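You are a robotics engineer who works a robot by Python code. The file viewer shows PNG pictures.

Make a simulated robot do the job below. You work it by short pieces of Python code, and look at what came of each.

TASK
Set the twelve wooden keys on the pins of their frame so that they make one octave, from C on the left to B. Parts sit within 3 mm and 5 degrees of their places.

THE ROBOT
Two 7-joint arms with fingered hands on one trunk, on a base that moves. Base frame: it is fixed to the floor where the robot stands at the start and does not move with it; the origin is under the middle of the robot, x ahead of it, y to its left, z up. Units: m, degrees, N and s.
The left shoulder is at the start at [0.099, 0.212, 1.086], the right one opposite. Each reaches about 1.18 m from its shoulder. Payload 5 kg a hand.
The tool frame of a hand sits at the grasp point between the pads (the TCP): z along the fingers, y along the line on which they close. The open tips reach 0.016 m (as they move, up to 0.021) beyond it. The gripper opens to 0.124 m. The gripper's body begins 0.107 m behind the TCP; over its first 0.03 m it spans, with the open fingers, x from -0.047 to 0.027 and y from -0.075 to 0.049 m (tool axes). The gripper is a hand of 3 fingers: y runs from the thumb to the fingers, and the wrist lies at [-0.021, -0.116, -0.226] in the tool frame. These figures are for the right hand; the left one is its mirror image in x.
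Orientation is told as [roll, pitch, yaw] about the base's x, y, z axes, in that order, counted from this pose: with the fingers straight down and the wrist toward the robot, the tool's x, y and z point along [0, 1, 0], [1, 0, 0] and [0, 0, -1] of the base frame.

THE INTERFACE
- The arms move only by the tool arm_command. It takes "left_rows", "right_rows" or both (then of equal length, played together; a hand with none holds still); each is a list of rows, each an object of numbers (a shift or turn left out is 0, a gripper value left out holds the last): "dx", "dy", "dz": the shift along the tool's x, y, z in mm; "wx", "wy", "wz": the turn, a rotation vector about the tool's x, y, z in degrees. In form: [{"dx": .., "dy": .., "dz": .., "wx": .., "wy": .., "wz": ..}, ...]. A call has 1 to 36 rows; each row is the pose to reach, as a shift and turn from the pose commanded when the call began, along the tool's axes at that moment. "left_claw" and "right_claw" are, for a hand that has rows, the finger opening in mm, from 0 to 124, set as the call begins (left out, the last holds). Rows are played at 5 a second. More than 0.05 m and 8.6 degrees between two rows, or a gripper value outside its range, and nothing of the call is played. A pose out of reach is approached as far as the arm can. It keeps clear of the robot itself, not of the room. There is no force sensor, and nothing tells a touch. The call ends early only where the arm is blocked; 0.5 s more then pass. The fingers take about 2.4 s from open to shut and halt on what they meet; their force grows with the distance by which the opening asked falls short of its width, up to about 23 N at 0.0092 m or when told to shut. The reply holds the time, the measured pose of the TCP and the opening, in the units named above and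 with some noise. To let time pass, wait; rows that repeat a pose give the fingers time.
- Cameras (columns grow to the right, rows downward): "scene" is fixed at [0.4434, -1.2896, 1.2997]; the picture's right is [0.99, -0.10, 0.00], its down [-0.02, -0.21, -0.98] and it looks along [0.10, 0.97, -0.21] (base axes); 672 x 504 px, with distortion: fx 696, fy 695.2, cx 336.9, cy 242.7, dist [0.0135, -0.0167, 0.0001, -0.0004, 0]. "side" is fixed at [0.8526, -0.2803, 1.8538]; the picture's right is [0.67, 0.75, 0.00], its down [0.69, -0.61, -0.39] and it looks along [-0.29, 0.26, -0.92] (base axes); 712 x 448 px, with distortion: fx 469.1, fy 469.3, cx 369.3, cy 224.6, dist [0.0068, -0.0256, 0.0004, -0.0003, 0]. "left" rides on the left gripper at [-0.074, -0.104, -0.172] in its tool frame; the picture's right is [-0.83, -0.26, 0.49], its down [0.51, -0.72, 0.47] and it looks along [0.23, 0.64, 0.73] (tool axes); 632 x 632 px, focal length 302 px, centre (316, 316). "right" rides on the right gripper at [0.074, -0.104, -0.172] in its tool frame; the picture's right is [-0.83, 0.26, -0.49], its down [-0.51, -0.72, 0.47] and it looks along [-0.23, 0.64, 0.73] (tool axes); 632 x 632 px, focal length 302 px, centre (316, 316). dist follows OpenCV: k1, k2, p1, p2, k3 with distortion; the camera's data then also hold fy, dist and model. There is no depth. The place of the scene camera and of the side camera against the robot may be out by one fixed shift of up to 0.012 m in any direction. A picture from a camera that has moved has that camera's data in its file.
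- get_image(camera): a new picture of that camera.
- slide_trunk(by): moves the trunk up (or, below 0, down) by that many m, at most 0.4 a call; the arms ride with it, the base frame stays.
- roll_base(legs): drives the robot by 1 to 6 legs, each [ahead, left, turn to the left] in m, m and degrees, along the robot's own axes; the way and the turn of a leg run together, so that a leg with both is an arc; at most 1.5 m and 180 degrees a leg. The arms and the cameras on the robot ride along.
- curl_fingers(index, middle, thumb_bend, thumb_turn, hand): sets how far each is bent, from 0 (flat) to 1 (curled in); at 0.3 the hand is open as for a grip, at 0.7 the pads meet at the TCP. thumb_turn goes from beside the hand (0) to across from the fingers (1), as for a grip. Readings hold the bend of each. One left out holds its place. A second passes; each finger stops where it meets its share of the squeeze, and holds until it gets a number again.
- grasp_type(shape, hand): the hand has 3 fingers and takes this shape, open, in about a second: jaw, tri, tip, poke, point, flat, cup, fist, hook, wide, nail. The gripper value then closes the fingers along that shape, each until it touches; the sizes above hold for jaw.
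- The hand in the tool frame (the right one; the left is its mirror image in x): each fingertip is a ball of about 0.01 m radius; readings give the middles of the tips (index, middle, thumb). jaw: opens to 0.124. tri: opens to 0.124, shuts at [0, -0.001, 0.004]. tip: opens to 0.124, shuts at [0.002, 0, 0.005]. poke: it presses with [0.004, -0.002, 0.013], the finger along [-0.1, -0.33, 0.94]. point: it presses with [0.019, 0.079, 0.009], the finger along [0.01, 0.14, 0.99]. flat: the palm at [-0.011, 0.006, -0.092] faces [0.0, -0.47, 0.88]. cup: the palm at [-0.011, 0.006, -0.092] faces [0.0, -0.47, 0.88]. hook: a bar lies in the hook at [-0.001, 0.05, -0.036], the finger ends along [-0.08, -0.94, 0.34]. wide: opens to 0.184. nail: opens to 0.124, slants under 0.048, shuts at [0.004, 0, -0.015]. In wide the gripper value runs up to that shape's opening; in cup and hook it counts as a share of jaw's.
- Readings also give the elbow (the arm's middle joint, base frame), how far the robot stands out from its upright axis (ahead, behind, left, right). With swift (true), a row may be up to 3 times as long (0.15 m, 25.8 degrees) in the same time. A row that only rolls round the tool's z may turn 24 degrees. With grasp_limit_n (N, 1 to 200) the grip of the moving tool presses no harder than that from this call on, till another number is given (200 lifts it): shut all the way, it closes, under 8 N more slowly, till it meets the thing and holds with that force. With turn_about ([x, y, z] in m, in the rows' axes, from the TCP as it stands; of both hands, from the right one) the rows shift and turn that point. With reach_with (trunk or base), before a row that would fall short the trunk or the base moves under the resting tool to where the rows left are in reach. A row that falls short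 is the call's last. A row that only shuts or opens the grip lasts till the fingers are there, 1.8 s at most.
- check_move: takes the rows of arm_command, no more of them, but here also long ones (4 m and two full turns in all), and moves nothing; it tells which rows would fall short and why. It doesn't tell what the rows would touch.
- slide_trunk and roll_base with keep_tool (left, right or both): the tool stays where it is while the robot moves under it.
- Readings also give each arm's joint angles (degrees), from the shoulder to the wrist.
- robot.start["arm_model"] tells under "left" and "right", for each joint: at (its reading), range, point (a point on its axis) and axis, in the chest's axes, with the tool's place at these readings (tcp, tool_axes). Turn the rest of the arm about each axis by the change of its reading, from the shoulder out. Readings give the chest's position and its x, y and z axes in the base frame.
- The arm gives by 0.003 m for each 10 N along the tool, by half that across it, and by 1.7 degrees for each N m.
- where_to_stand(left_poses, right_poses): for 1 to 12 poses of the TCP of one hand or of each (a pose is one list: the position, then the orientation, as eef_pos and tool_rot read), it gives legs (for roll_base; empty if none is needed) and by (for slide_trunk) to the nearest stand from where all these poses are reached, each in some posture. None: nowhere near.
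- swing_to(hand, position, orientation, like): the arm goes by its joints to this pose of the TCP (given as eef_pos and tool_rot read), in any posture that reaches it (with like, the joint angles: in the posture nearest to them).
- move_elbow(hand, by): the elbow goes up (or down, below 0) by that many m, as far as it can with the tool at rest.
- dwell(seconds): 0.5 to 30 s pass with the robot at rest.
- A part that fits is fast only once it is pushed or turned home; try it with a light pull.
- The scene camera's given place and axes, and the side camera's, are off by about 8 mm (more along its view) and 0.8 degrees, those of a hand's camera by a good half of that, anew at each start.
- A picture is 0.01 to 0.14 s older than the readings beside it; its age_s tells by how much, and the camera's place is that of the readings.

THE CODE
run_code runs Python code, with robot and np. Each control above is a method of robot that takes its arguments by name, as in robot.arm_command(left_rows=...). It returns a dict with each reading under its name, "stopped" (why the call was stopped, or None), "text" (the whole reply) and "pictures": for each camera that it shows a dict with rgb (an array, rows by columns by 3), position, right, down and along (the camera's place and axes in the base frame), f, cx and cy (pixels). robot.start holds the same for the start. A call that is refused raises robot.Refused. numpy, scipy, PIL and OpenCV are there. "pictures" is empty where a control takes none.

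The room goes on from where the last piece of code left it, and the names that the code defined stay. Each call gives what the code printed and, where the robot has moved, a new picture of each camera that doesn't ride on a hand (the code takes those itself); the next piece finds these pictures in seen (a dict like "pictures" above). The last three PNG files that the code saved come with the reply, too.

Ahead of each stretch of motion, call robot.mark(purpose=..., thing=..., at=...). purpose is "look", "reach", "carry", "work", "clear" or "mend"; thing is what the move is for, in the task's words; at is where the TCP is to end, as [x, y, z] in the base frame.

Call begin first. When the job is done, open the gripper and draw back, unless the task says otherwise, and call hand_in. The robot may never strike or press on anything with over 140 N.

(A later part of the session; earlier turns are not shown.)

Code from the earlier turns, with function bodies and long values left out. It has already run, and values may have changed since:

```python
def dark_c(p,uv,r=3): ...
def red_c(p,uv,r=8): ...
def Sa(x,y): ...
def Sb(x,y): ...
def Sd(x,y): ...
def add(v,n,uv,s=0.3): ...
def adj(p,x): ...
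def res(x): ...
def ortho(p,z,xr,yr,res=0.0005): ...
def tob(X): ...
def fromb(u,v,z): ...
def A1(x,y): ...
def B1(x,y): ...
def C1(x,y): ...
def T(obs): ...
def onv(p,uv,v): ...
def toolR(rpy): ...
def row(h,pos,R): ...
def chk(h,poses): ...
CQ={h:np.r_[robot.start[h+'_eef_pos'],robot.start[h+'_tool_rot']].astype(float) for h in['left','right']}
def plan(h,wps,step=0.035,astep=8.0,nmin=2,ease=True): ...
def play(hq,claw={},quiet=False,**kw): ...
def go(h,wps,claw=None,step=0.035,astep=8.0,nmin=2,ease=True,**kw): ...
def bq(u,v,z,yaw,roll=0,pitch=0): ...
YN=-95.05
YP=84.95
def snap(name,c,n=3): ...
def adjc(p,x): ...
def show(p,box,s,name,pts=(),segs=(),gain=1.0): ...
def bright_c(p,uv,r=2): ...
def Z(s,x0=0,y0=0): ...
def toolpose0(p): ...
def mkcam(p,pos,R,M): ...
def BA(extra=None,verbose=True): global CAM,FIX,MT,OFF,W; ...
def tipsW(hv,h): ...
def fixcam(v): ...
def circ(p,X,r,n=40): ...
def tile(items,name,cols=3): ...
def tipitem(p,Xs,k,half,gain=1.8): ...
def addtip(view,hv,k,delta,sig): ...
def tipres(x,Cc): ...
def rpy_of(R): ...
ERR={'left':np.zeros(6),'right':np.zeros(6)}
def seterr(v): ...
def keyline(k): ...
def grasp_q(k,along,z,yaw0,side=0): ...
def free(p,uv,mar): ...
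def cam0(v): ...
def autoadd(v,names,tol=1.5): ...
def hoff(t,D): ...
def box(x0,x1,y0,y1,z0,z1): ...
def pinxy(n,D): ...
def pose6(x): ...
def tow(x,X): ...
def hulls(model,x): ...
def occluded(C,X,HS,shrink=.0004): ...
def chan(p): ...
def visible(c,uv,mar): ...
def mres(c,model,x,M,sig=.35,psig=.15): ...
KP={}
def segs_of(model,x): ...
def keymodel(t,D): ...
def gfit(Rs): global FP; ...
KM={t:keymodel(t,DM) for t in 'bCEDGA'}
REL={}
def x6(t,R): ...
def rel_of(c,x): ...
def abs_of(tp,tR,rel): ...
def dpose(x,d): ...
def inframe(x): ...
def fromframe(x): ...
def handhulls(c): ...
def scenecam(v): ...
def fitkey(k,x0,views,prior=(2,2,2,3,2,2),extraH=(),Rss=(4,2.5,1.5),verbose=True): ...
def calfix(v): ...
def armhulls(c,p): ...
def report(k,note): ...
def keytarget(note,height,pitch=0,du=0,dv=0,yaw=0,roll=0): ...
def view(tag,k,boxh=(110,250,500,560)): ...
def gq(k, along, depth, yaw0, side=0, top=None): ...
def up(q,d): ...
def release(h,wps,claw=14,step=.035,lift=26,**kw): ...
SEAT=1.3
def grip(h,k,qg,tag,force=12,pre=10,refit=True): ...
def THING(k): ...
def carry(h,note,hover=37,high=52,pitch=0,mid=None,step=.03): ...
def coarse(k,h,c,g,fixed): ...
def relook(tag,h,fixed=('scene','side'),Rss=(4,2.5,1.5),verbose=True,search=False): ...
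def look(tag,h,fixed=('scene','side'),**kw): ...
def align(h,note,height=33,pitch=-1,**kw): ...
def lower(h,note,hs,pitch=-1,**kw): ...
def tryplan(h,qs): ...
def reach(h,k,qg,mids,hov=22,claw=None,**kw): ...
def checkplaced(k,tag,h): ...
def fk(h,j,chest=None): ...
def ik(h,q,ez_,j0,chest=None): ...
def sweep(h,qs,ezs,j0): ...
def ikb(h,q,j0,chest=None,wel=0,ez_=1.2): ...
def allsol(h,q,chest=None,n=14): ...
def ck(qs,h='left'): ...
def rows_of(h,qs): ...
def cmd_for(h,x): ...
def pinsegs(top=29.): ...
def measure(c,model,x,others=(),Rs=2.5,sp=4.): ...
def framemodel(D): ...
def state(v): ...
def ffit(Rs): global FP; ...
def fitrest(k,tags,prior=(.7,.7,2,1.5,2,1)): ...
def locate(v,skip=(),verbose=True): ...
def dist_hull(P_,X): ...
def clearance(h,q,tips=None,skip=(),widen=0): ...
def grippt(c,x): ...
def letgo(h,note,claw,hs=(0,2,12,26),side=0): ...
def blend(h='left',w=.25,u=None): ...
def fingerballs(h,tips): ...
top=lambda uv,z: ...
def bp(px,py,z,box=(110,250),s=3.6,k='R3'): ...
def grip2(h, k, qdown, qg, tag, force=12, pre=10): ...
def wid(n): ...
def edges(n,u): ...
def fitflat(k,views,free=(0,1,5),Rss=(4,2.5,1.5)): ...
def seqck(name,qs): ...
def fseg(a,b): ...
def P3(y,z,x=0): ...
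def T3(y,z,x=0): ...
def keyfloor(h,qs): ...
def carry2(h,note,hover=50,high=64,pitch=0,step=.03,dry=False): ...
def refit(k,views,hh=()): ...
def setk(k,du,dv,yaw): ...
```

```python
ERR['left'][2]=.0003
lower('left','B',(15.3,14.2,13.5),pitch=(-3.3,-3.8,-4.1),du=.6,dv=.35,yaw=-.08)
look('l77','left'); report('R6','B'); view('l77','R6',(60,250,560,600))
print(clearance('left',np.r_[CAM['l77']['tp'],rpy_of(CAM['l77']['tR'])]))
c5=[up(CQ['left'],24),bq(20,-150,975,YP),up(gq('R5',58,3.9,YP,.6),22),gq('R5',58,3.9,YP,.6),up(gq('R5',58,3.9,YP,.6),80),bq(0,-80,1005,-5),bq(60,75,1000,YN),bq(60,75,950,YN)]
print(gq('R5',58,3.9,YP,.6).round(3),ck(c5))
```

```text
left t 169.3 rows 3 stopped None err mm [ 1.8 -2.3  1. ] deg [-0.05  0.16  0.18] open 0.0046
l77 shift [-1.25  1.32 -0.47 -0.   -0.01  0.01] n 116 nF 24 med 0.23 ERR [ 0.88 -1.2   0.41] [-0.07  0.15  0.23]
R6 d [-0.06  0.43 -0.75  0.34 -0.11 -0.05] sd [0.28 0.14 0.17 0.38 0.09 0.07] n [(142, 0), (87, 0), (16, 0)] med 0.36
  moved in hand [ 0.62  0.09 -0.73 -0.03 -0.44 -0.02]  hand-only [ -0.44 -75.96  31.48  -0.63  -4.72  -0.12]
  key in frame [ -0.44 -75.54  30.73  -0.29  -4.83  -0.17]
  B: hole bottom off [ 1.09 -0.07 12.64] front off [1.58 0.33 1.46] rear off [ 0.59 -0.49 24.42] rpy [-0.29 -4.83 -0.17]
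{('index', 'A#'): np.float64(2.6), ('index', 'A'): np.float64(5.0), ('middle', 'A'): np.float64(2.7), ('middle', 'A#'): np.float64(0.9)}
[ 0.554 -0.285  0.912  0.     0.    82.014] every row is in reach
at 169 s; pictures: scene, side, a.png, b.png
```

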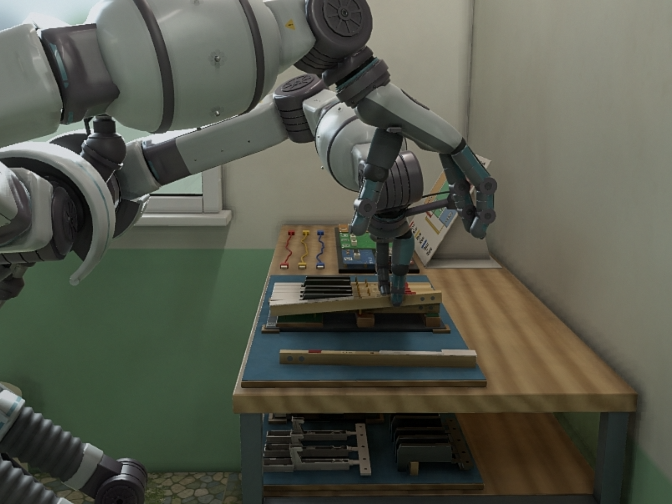

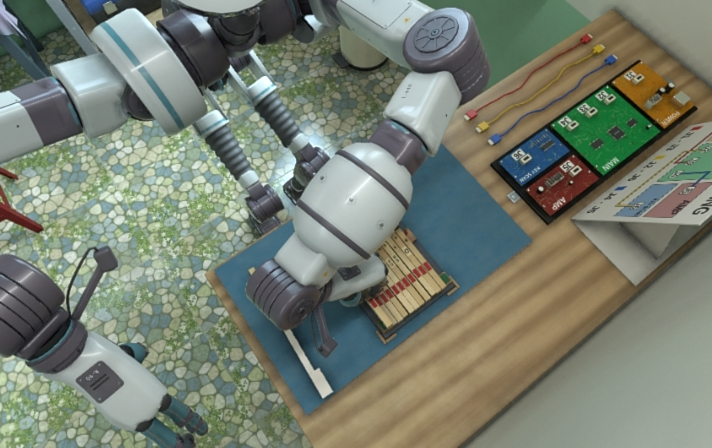

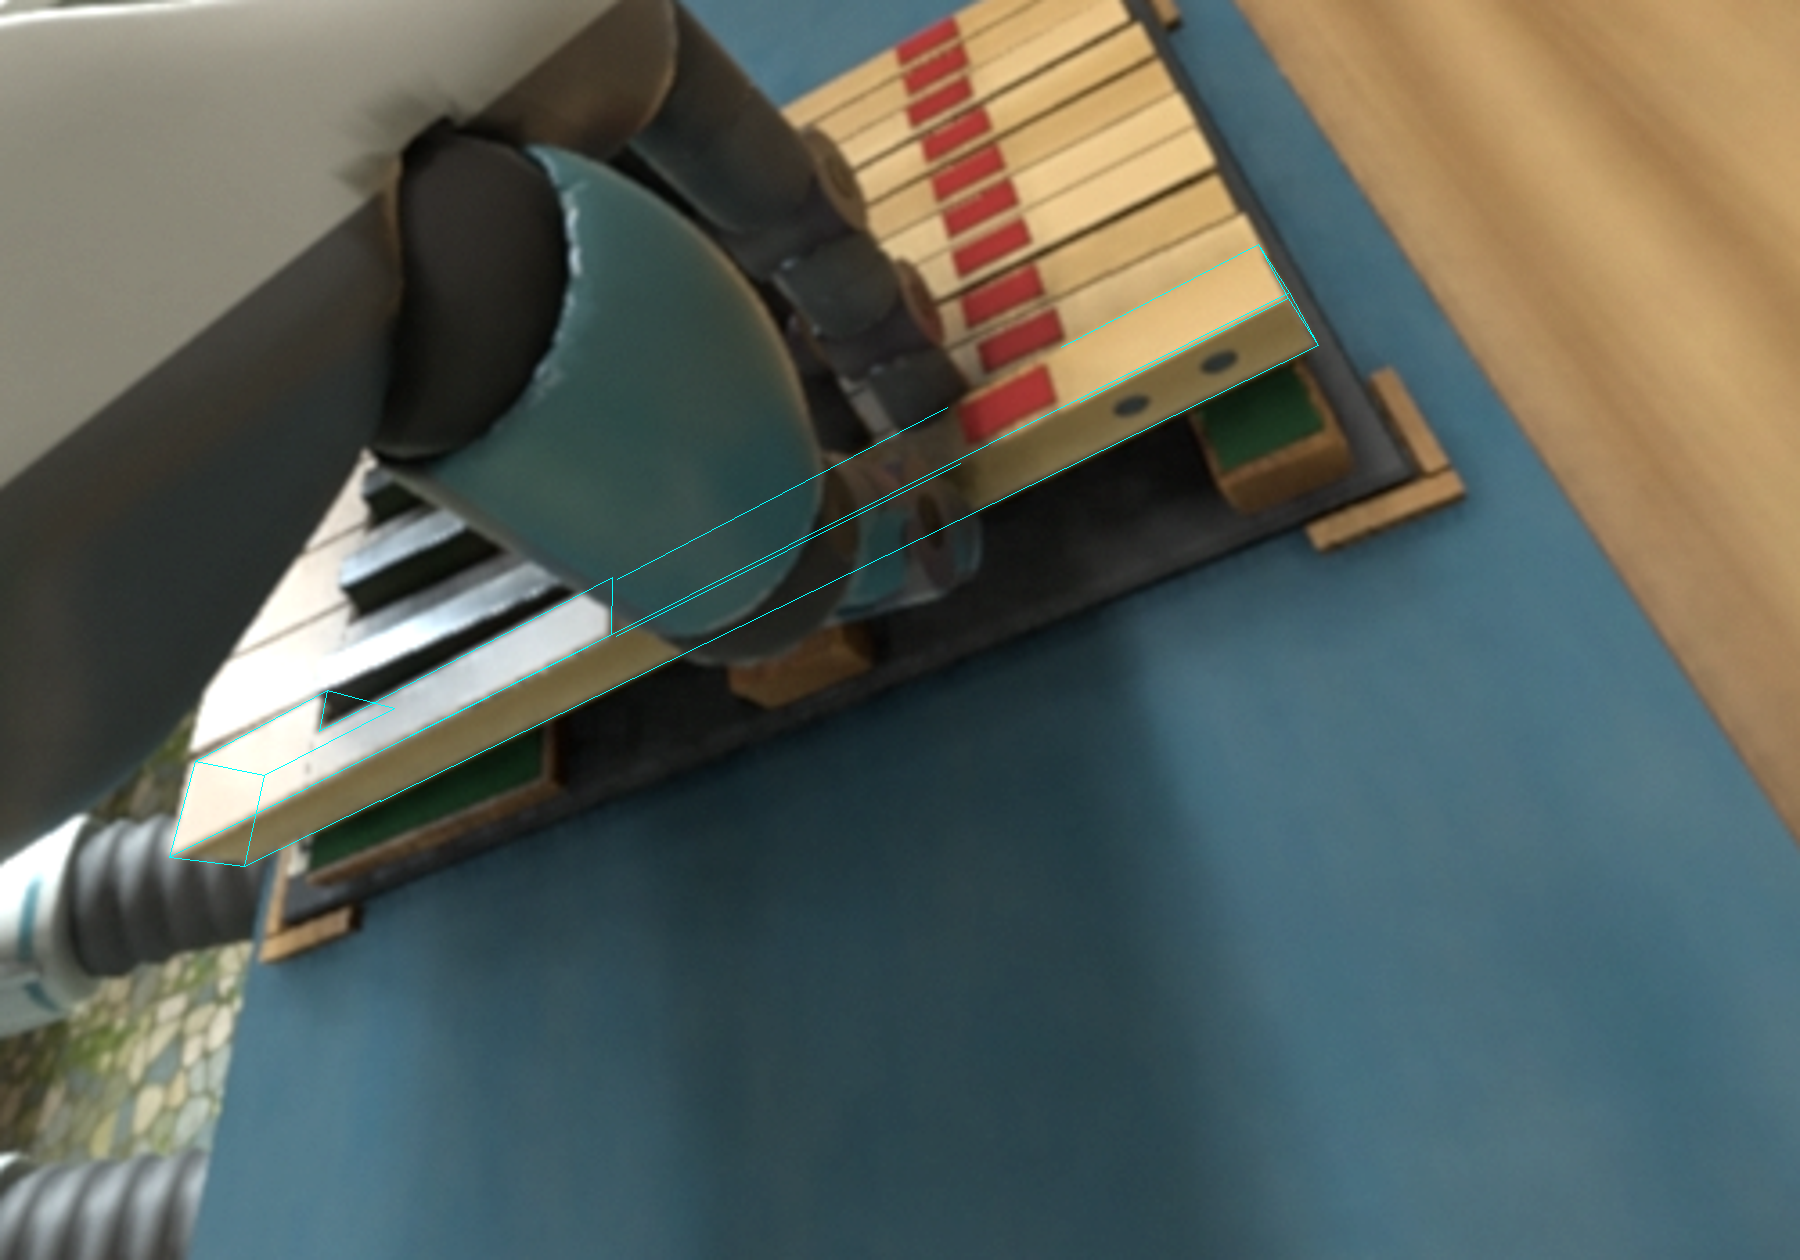

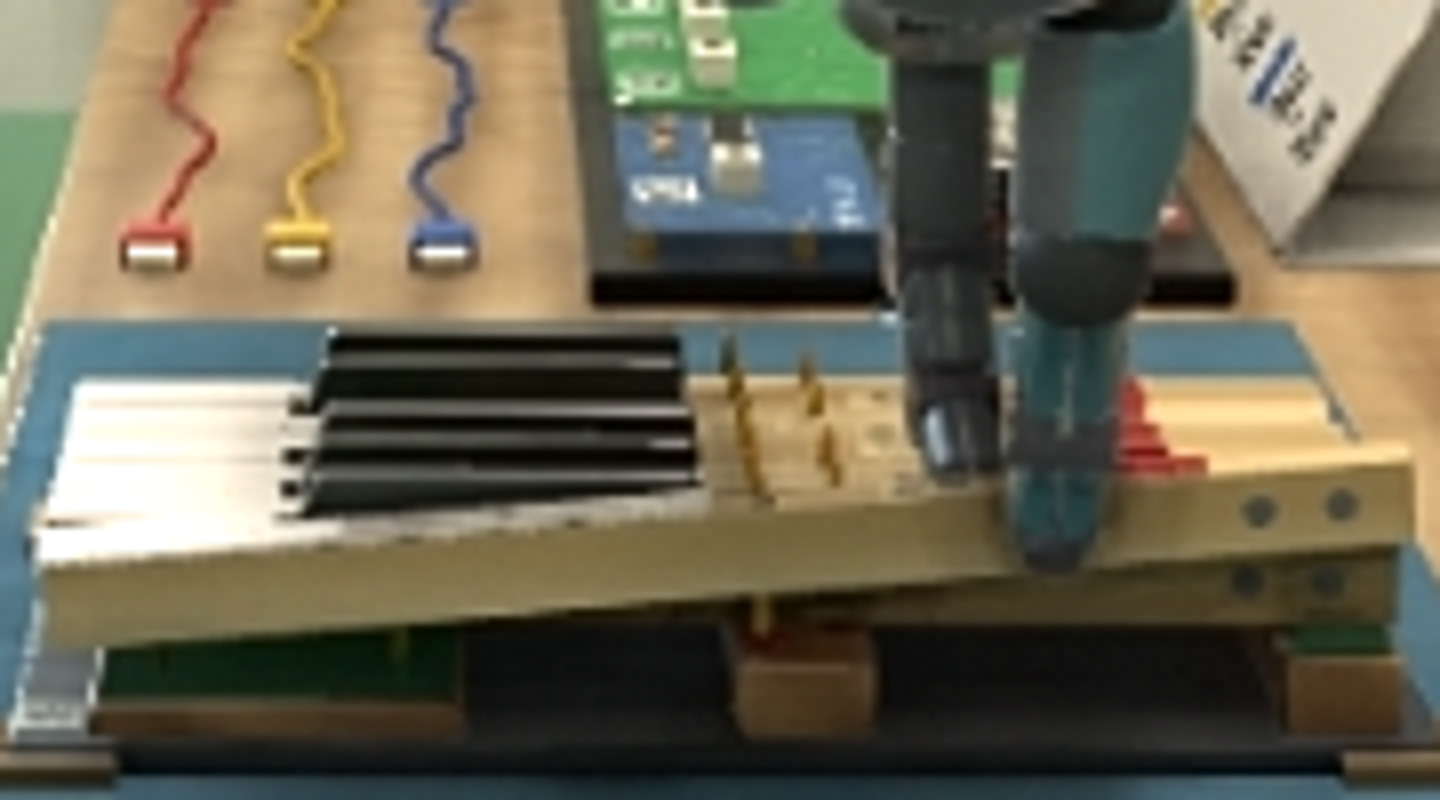

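```python
letgo('left','B',17,hs=(0,.3,2,12,24),side=0)
look('l78','left')
KP['R6']=keytarget('B',SEAT); fitrest('R6',['l78'])
x=inframe(KP['R6']); okB=abs(x[2]-19.7)<1.2 and abs(x[4])<.6
view('l78','R6',(60,250,560,600)); print(okB)
```

```text
left t 171.7 rows 5 stopped None err mm [ 1.1 -0.6  1.5] deg [-0.05  0.26  0.18] open 0.0158
l78 shift [-0.49  1.7  -0.04  0.    0.01  0.27] n 220 nF 23 med 0.36 ERR [1.29 0.28 0.92] [-0.04  0.28  0.42]
R6 d [ 0.76  0.08 -0.3  -1.67  0.01 -0.2 ] sd [0.1  0.1  0.16 0.33 0.08 0.05] n [(139, 1), (79, 0), (14, 1)] med 0.28
  B: hole bottom off [ 0.75 -0.45  1.01] front off [0.77 0.02 0.88] rear off [ 0.75 -0.94  0.99] rpy [-1.67  0.01 -0.2 ]
True
at 172 s; pictures: scene, side, a.png, b.png
```

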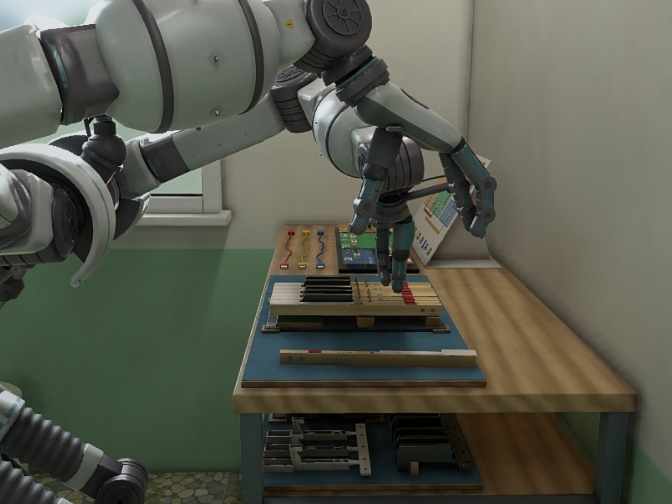

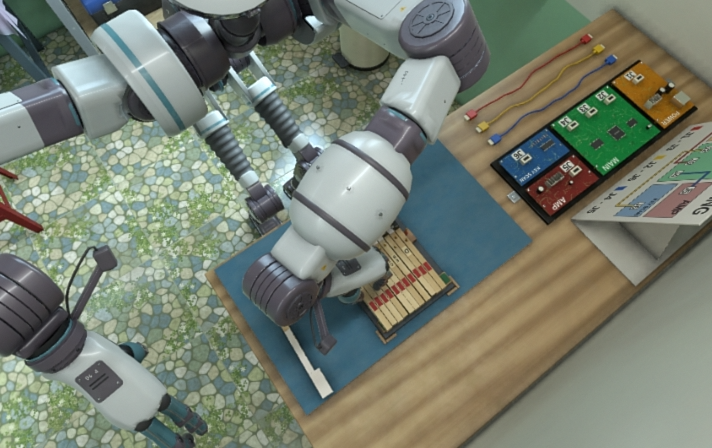

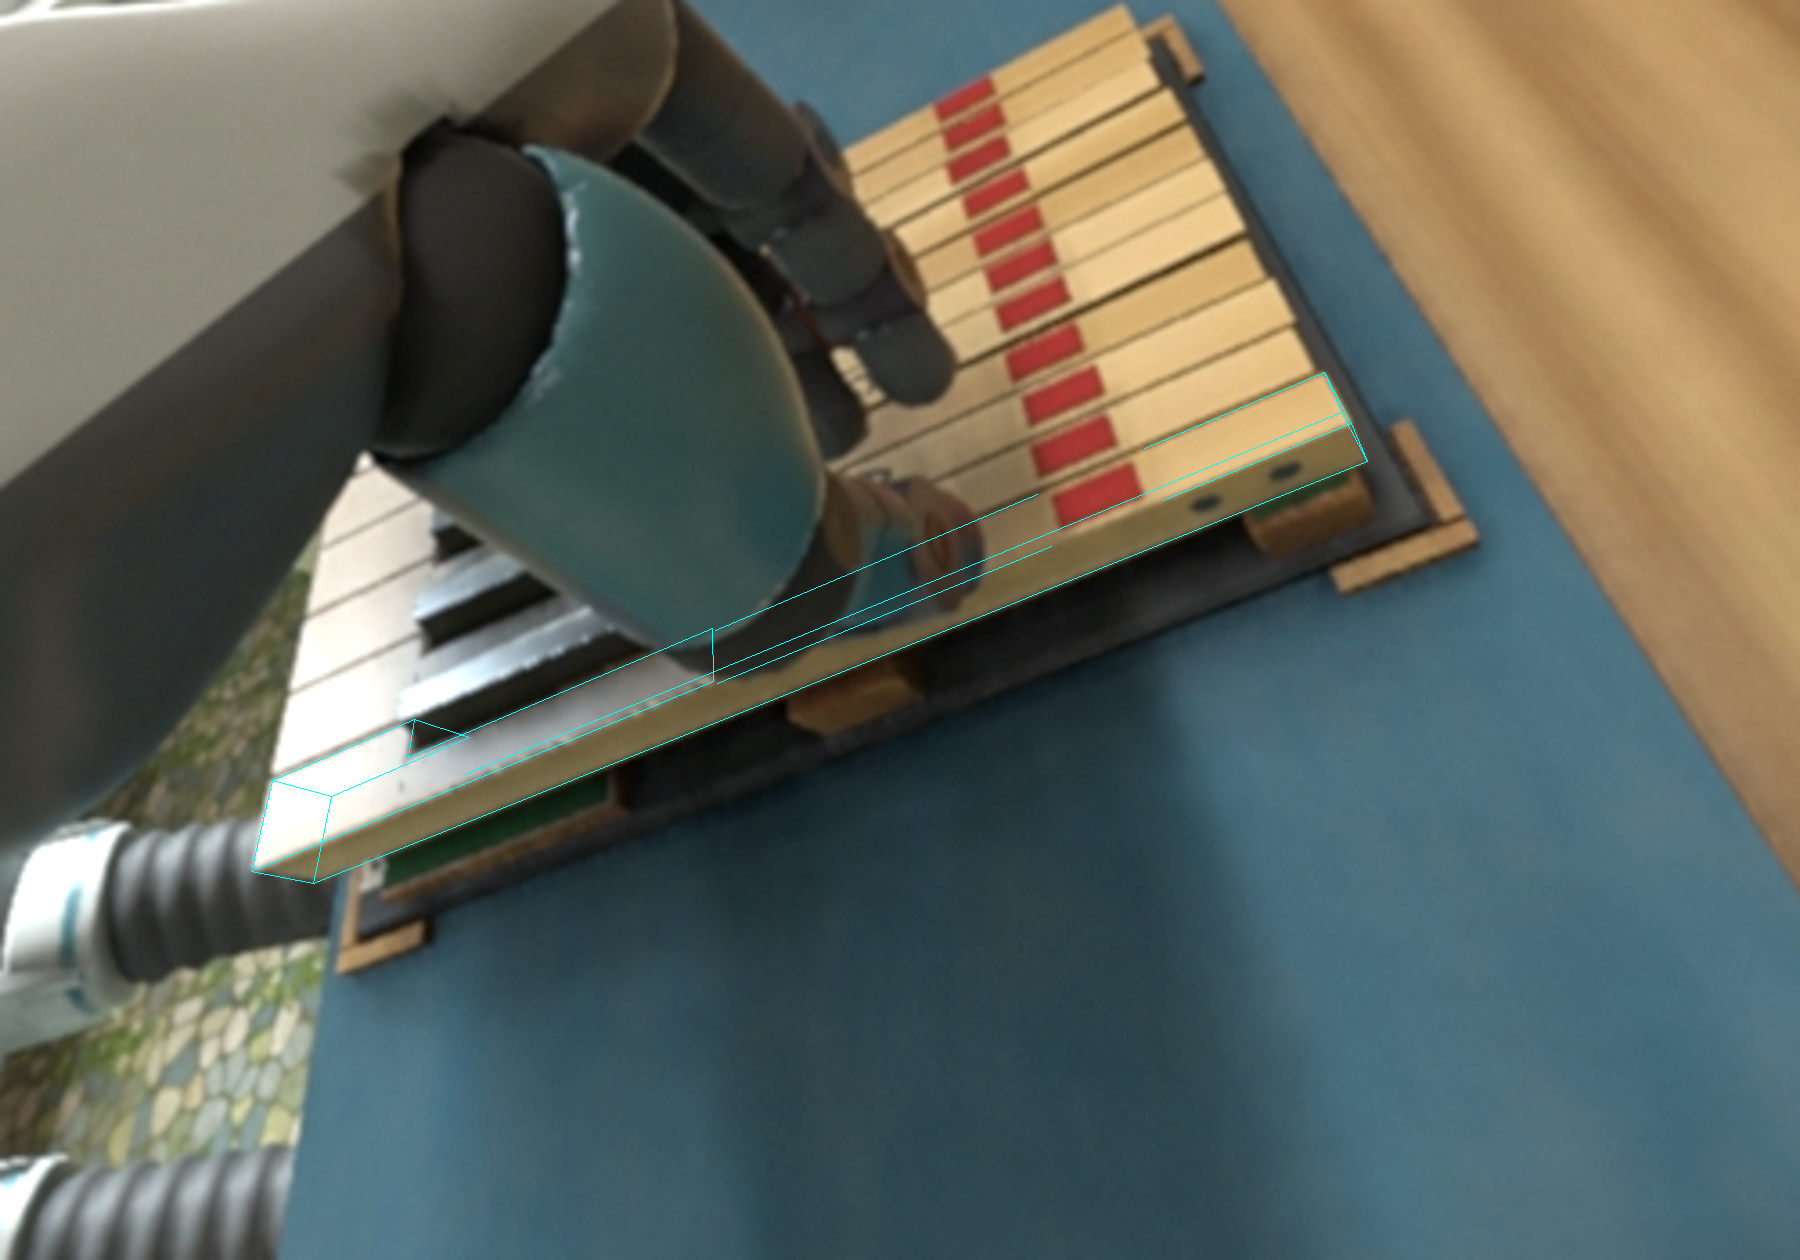

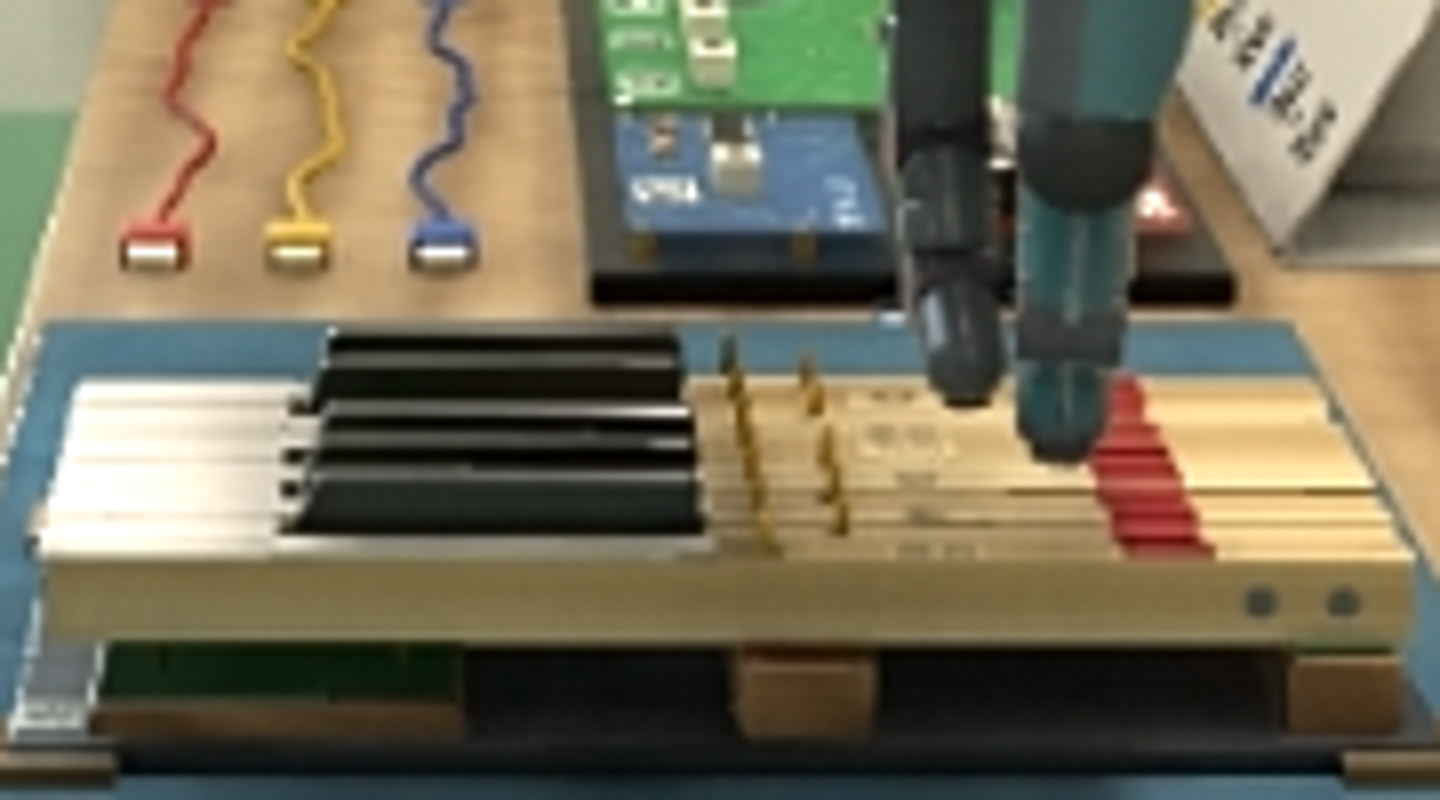

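```python
qg=gq('R5',58,3.9,YP,.6)
ERR['left']=np.array([.0015,-.0006,.001,0,0,.1])
u0,v0,z0=tob(CQ['left'][:3])[0]
reach('left','R5',qg,[bq(u0-40,v0-65,z0-6,84),bq(-44,-226,950,82.3)],hov=22,claw=21,step=.035)
look('l79','left'); KP['R5']=fitflat('R5',[CAM['l79']]); view('l79','R5',(100,170,632,600))
print(clearance('left',gq('R5',58,3.9,YP,.6)))
```

```text
left t 173.7 rows 8 stopped None err mm [ 3.1 -3.  -0.3] deg [-0.4   0.    0.59] open 0.0181
  tips [[-0.0088, 0.0204, 0.0049], [0.0149, 0.0205, 0.0048], [0.0001, -0.0208, 0.0044]] joints [153.4, -19.4, -108.7, 81.6, 117.8, -105.5, 172.9] elbow [0.4899, 0.0209, 1.3028]
l79 shift [-0.1   0.22  0.05  0.02 -0.1   0.01] n 389 nF 8 med 0.13 ERR [ 2.61 -3.05  0.14] [-0.44 -0.05  0.51]
R5 flat d [-0.2  -0.1  -0.07] n [248] med 0.11
{('index', 'R5'): np.float64(5.5), ('middle', 'R5'): np.float64(5.3), ('thumb', 'R5'): np.float64(3.2)}
at 174 s; pictures: scene, side, a.png, b.png
```

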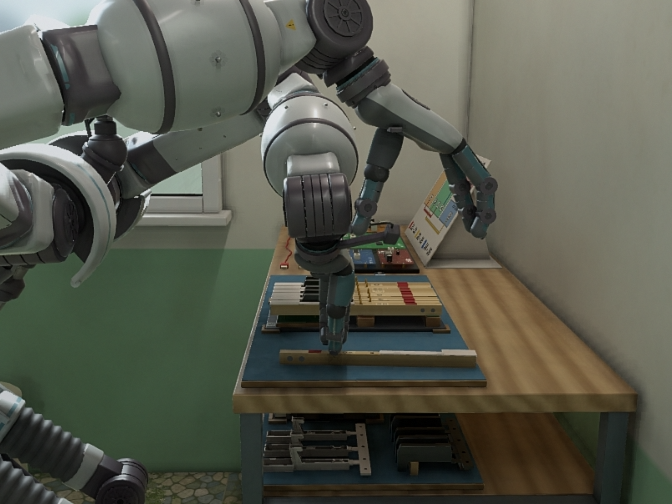

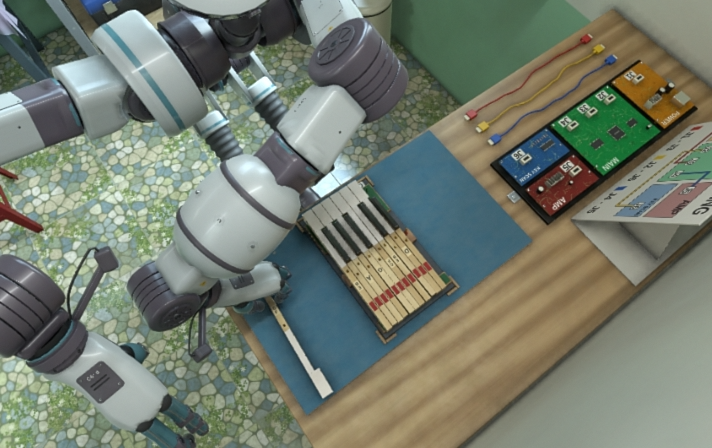

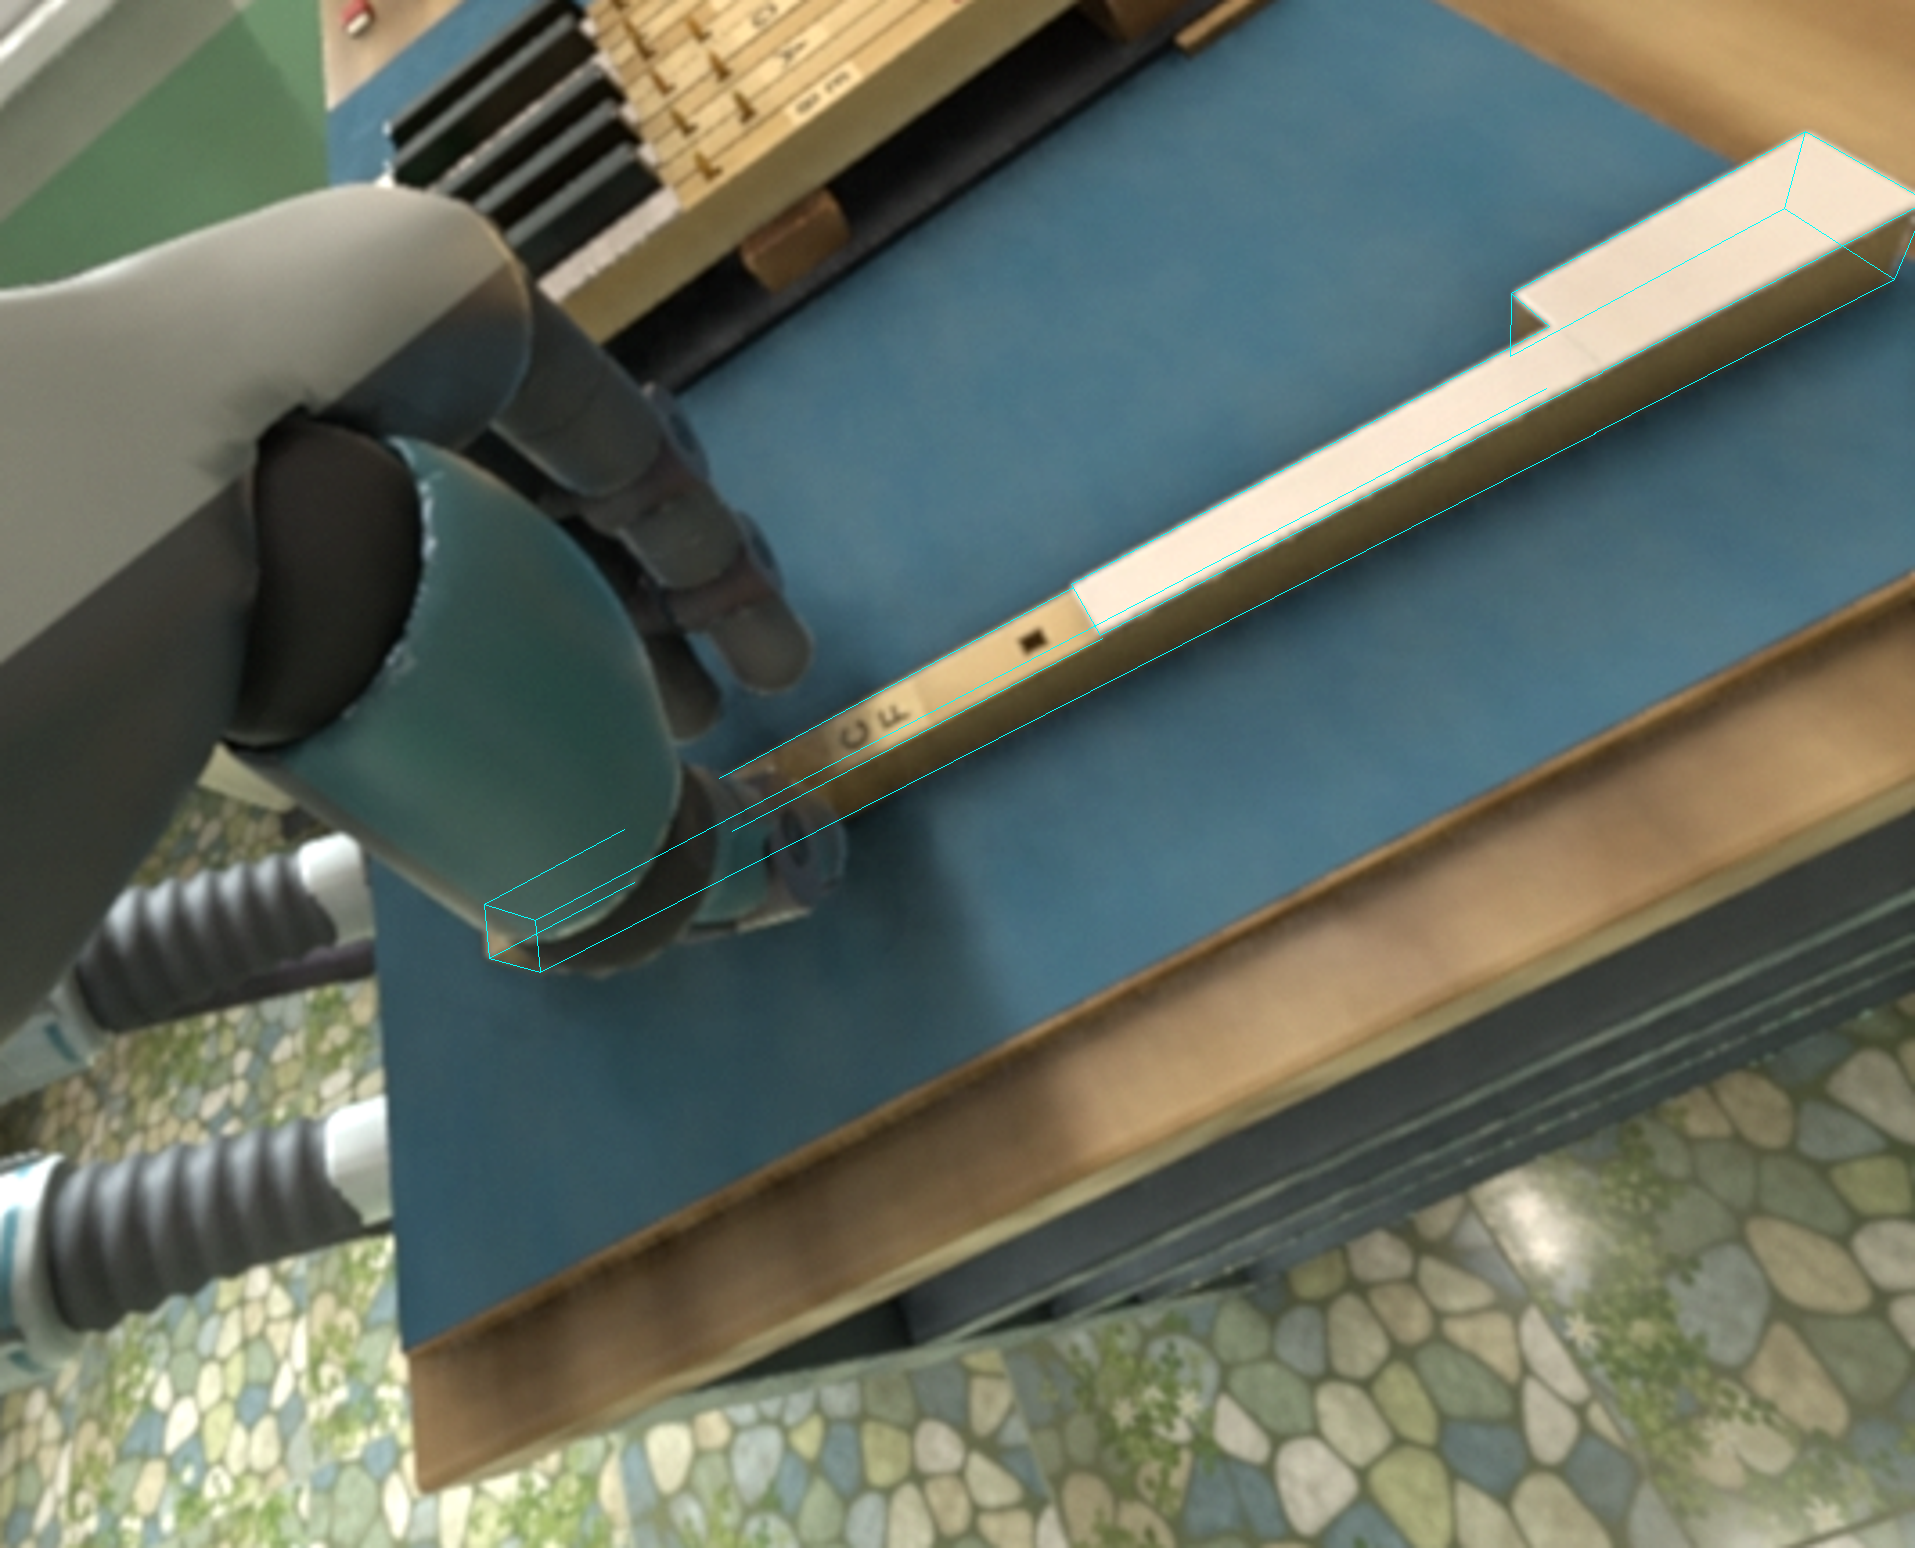

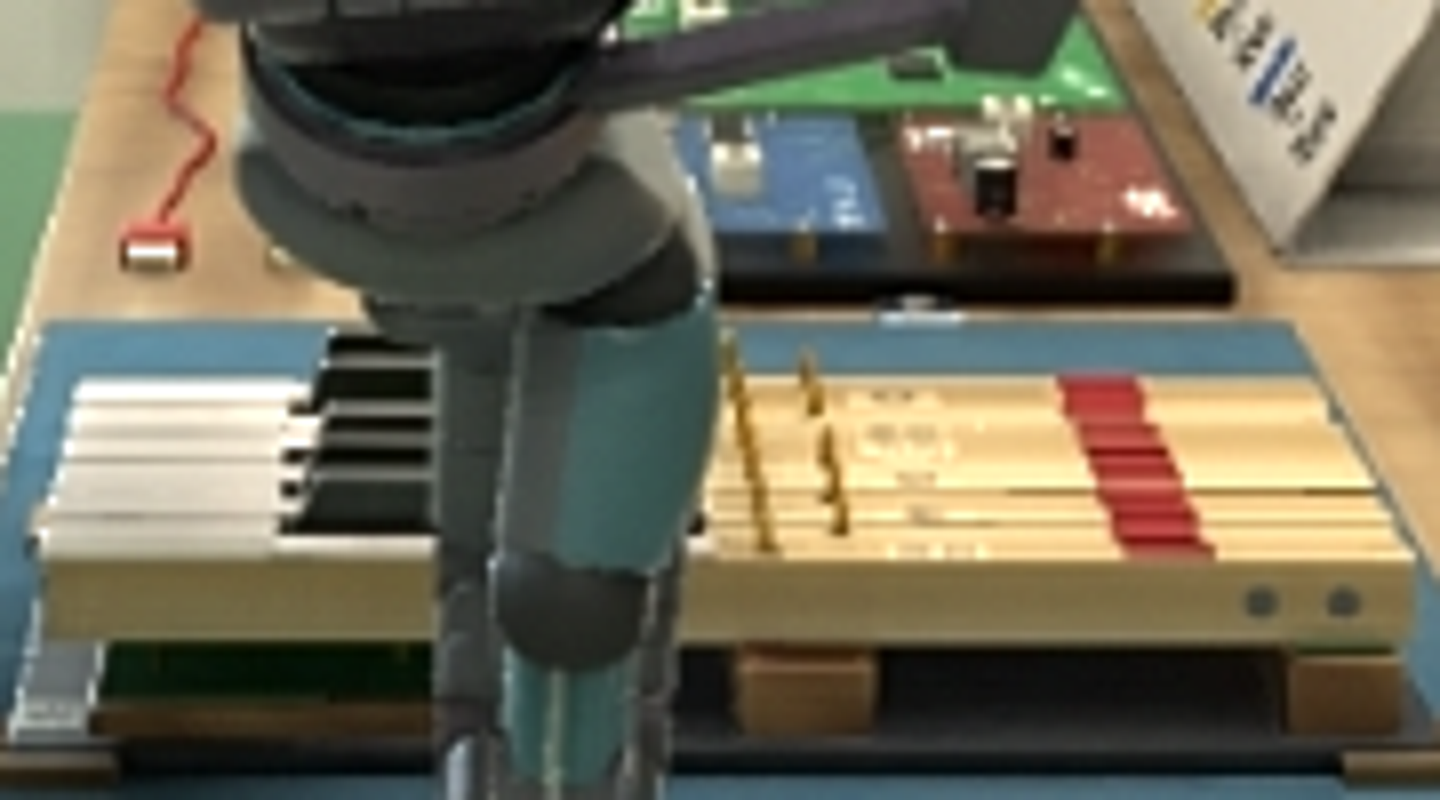

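```python
ERR['left'][1]=-.0025; ERR['left'][2]=.0002
K5=KP['R5'].copy()
qd=gq('R5',58,4.0,YP,.5)
c=grip2('left','R5',qd,qd,'l80',force=16,pre=10)
best=[]
for dv_,yw in ((0,0),(-2,1),(2,-1),(-4,2),(4,-2)):
    x=fitkey('R5',dpose(K5,np.array([0,dv_,0,0,0,yw])),[c],prior=(1,3,.15,3,.1,2),Rss=(6,4,2.5,1.5),verbose=False); best.append((len(fitkey.MS[0][0]),x))
KP['R5']=max(best,key=lambda t:t[0])[1]; REL['left']=rel_of(c,KP['R5']); gp=grippt(c,KP['R5']); print(gp.round(2),KP['R5'].round(2),[b[0] for b in best])
show(c,(100,170,632,600),3,'a.png',segs=segs_of(KM['C'],KP['R5']),gain=1.4)
```

```text
left t 174.7 rows 2 stopped None err mm [ 3.7 -1.1 -0.5] deg [0.06 0.15 0.06] open 0.0181
left t 176.1 rows 3 stopped None err mm [ 3.7 -1.1 -0.2] deg [-0.04  0.15  0.06] open 0.006
  tips [[-0.0096, 0.0124, 0.0051], [0.0152, 0.013, 0.0049], [0.0003, -0.0149, 0.0027]] joints [152.4, -19.5, -110.1, 82.3, 117.2, -103.9, 172.5] elbow [0.4924, 0.0203, 1.2877]
l80 shift [-0.31  1.04  0.31  0.01 -0.17  0.  ] n 226 nF 9 med 0.28 ERR [ 3.15 -1.23 -0.15] [-0.19  0.04  0.12]
R5 d [-0.   -2.06  0.35  2.7   0.22  0.09] sd [0.1  0.1  0.14 0.29 0.07 0.05] n [(262, 1)] med 0.1
  rel [-57.64   0.63  -0.45]
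[57.68 -0.06 -4.48] [ 612.   -291.09  911.99    2.63    0.21  172.04] [262, 262, 262, 262, 54]
at 176 s; pictures: scene, side, a.png
```

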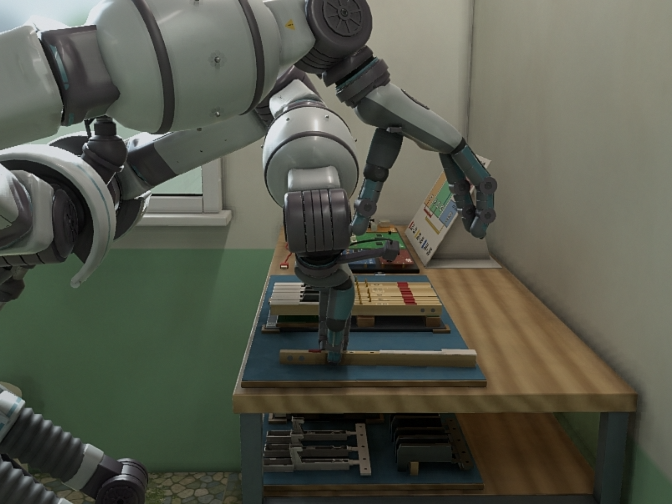

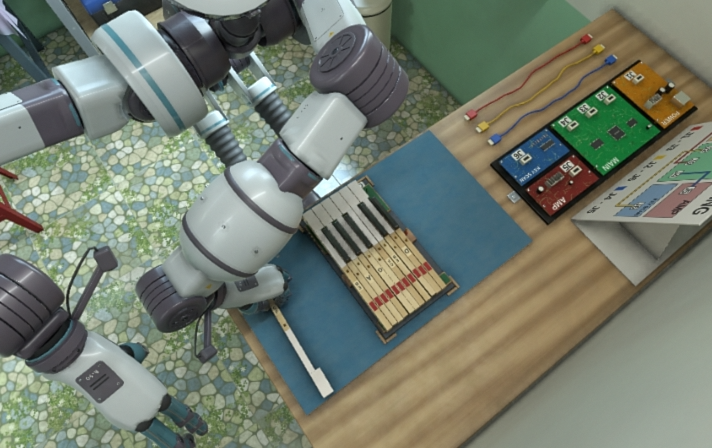

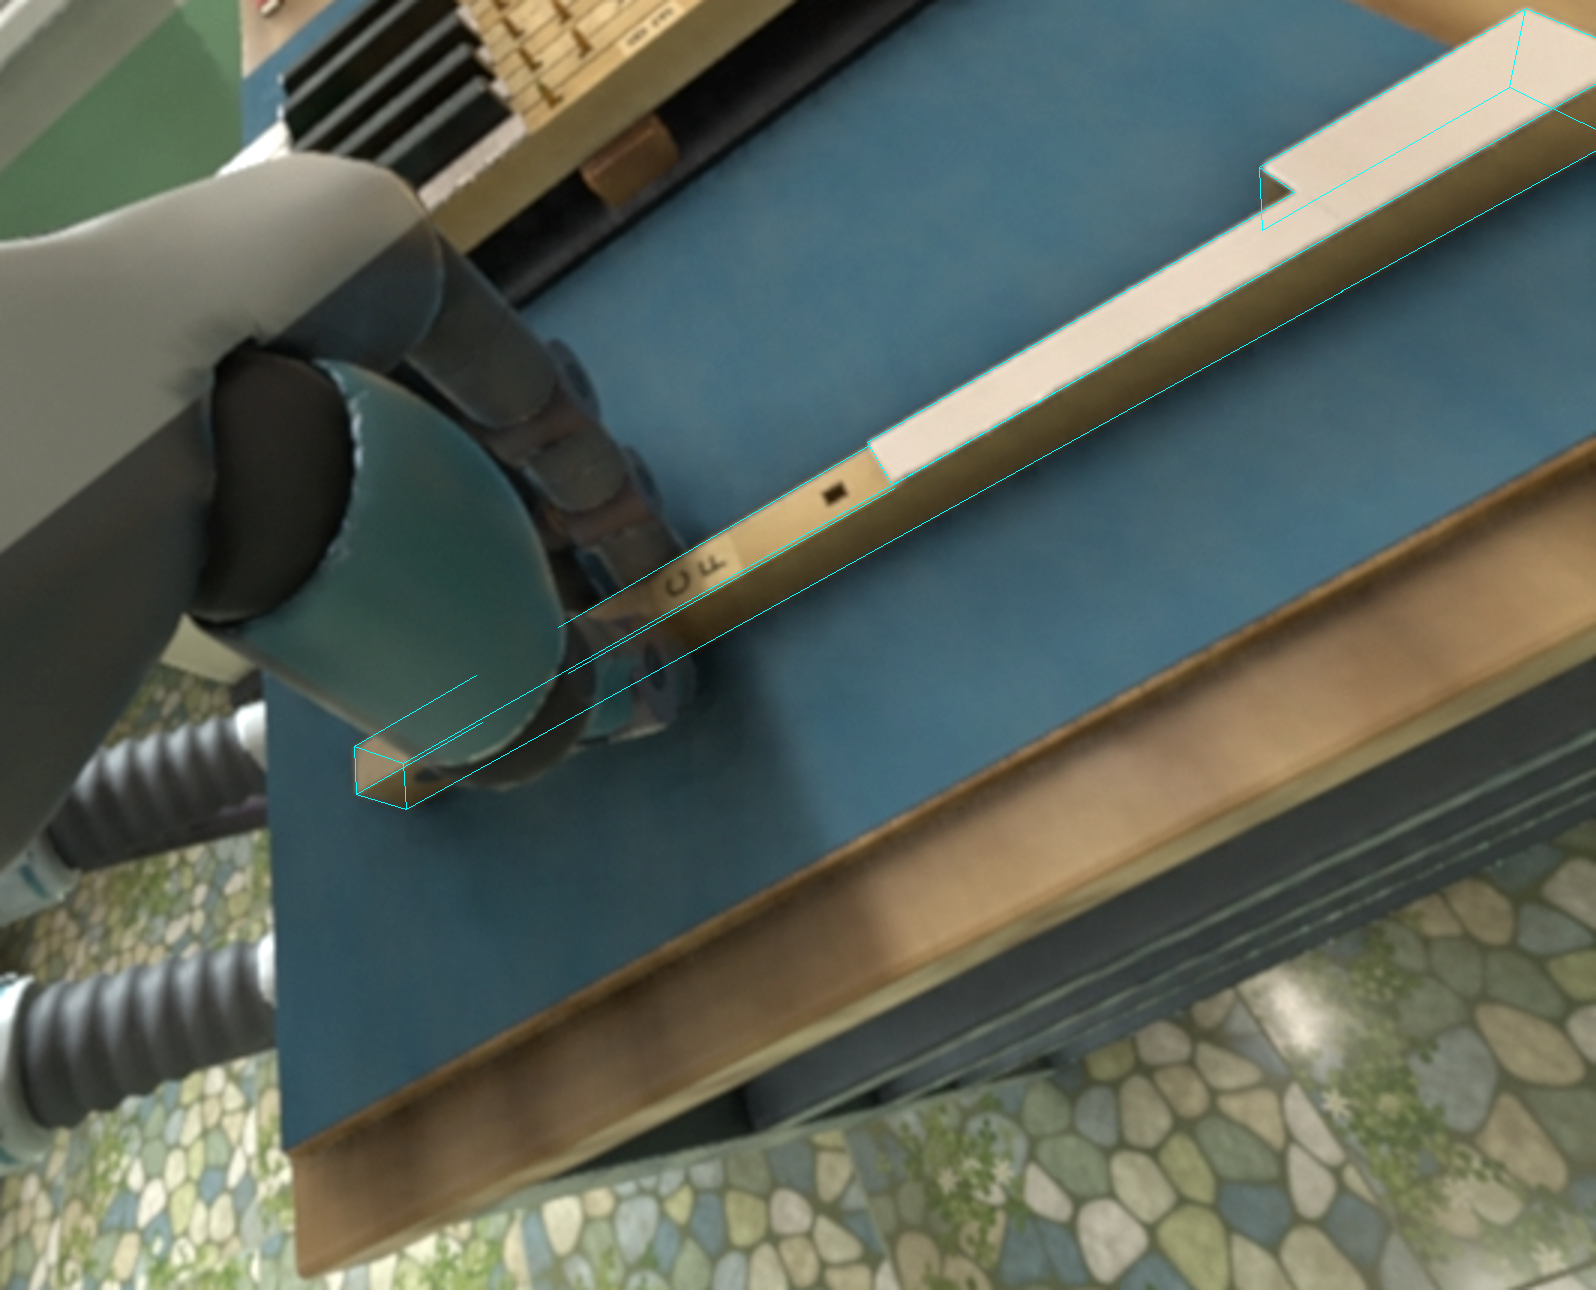

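```python
blend(w=0,u=58)
h='left'; q0=CQ[h].copy(); qe=cmd_for(h,keytarget('C',52,.5)); zt=qe[2]+.014; D_=qe-q0; print(q0.round(3),qe.round(3))
a=q0+D_*.13; a[2]=zt-.022; a[5]=q0[5]+D_[5]*.04
a2=q0+D_*.3; a2[2]=zt; a2[5]=q0[5]+D_[5]*.25
b=q0+D_*.93; b[2]=zt; b[5]=q0[5]+D_[5]*.96
qs=np.r_[[up(q0,4)],plan(h,[up(q0,20),a,a2,b,qe],step=.03,astep=8.3)]
fl=keyfloor(h,qs); print(len(qs),fl.min(),ck(qs))
if fl.min()>42:
    robot.mark(purpose='carry',thing=THING('R5'),at=cmd_for(h,keytarget('C',14,-4))[:3].tolist())
    play({h:qs})
    look('l81','left',search=True); report('R5','C'); view('l81','R5',(150,150,632,560))
```

```text
[ 0.552 -0.282  0.912  0.439  0.05  81.437] [  0.686   0.017   0.988  -0.044  -2.45  -95.394]
27 51.0 every row is in reach
left t 182.0 rows 27 stopped None err mm [ 2.  -2.3  1.5] deg [-0.06 -0.05 -0.11] open 0.006
  tips [[-0.0083, 0.012, 0.0049], [0.0157, 0.0136, 0.0052], [-0.0002, -0.0146, 0.0044]] joints [129.9, 41.4, -83.5, 101.5, 118.7, -66.4, -37.9] elbow [0.4781, 0.5022, 1.1386]
  coarse [[36.5, 0.0, -2.0, -0.5], [36.5, 3.0, -2.0, -0.5]]
l81 shift [-1.05  0.12 -0.33 -0.01  0.    0.02] n 280 nF 52 med 0.16 ERR [ 0.98 -2.27 -0.12] [-0.03 -0.06 -0.04]
R5 d [ 0.09  0.72  0.99  0.19 -0.26  0.2 ] sd [0.12 0.08 0.11 0.27 0.06 0.05] n [(228, 1), (80, 1), (47, 0)] med 0.34
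  moved in hand [-0.71  0.8  -1.32  0.74 -2.44 -0.14]  hand-only [-0.32 74.37 67.02  0.6  -1.62 -0.44]
  key in frame [-0.25 75.08 68.02  0.78 -1.88 -0.24]
  C: hole bottom off [ 0.35 -0.25 49.88] front off [ 0.41  0.3  45.45] rear off [ 0.28 -0.83 54.48] rpy [ 0.78 -1.88 -0.24]
at 182 s; pictures: scene, side, a.png, b.png
```

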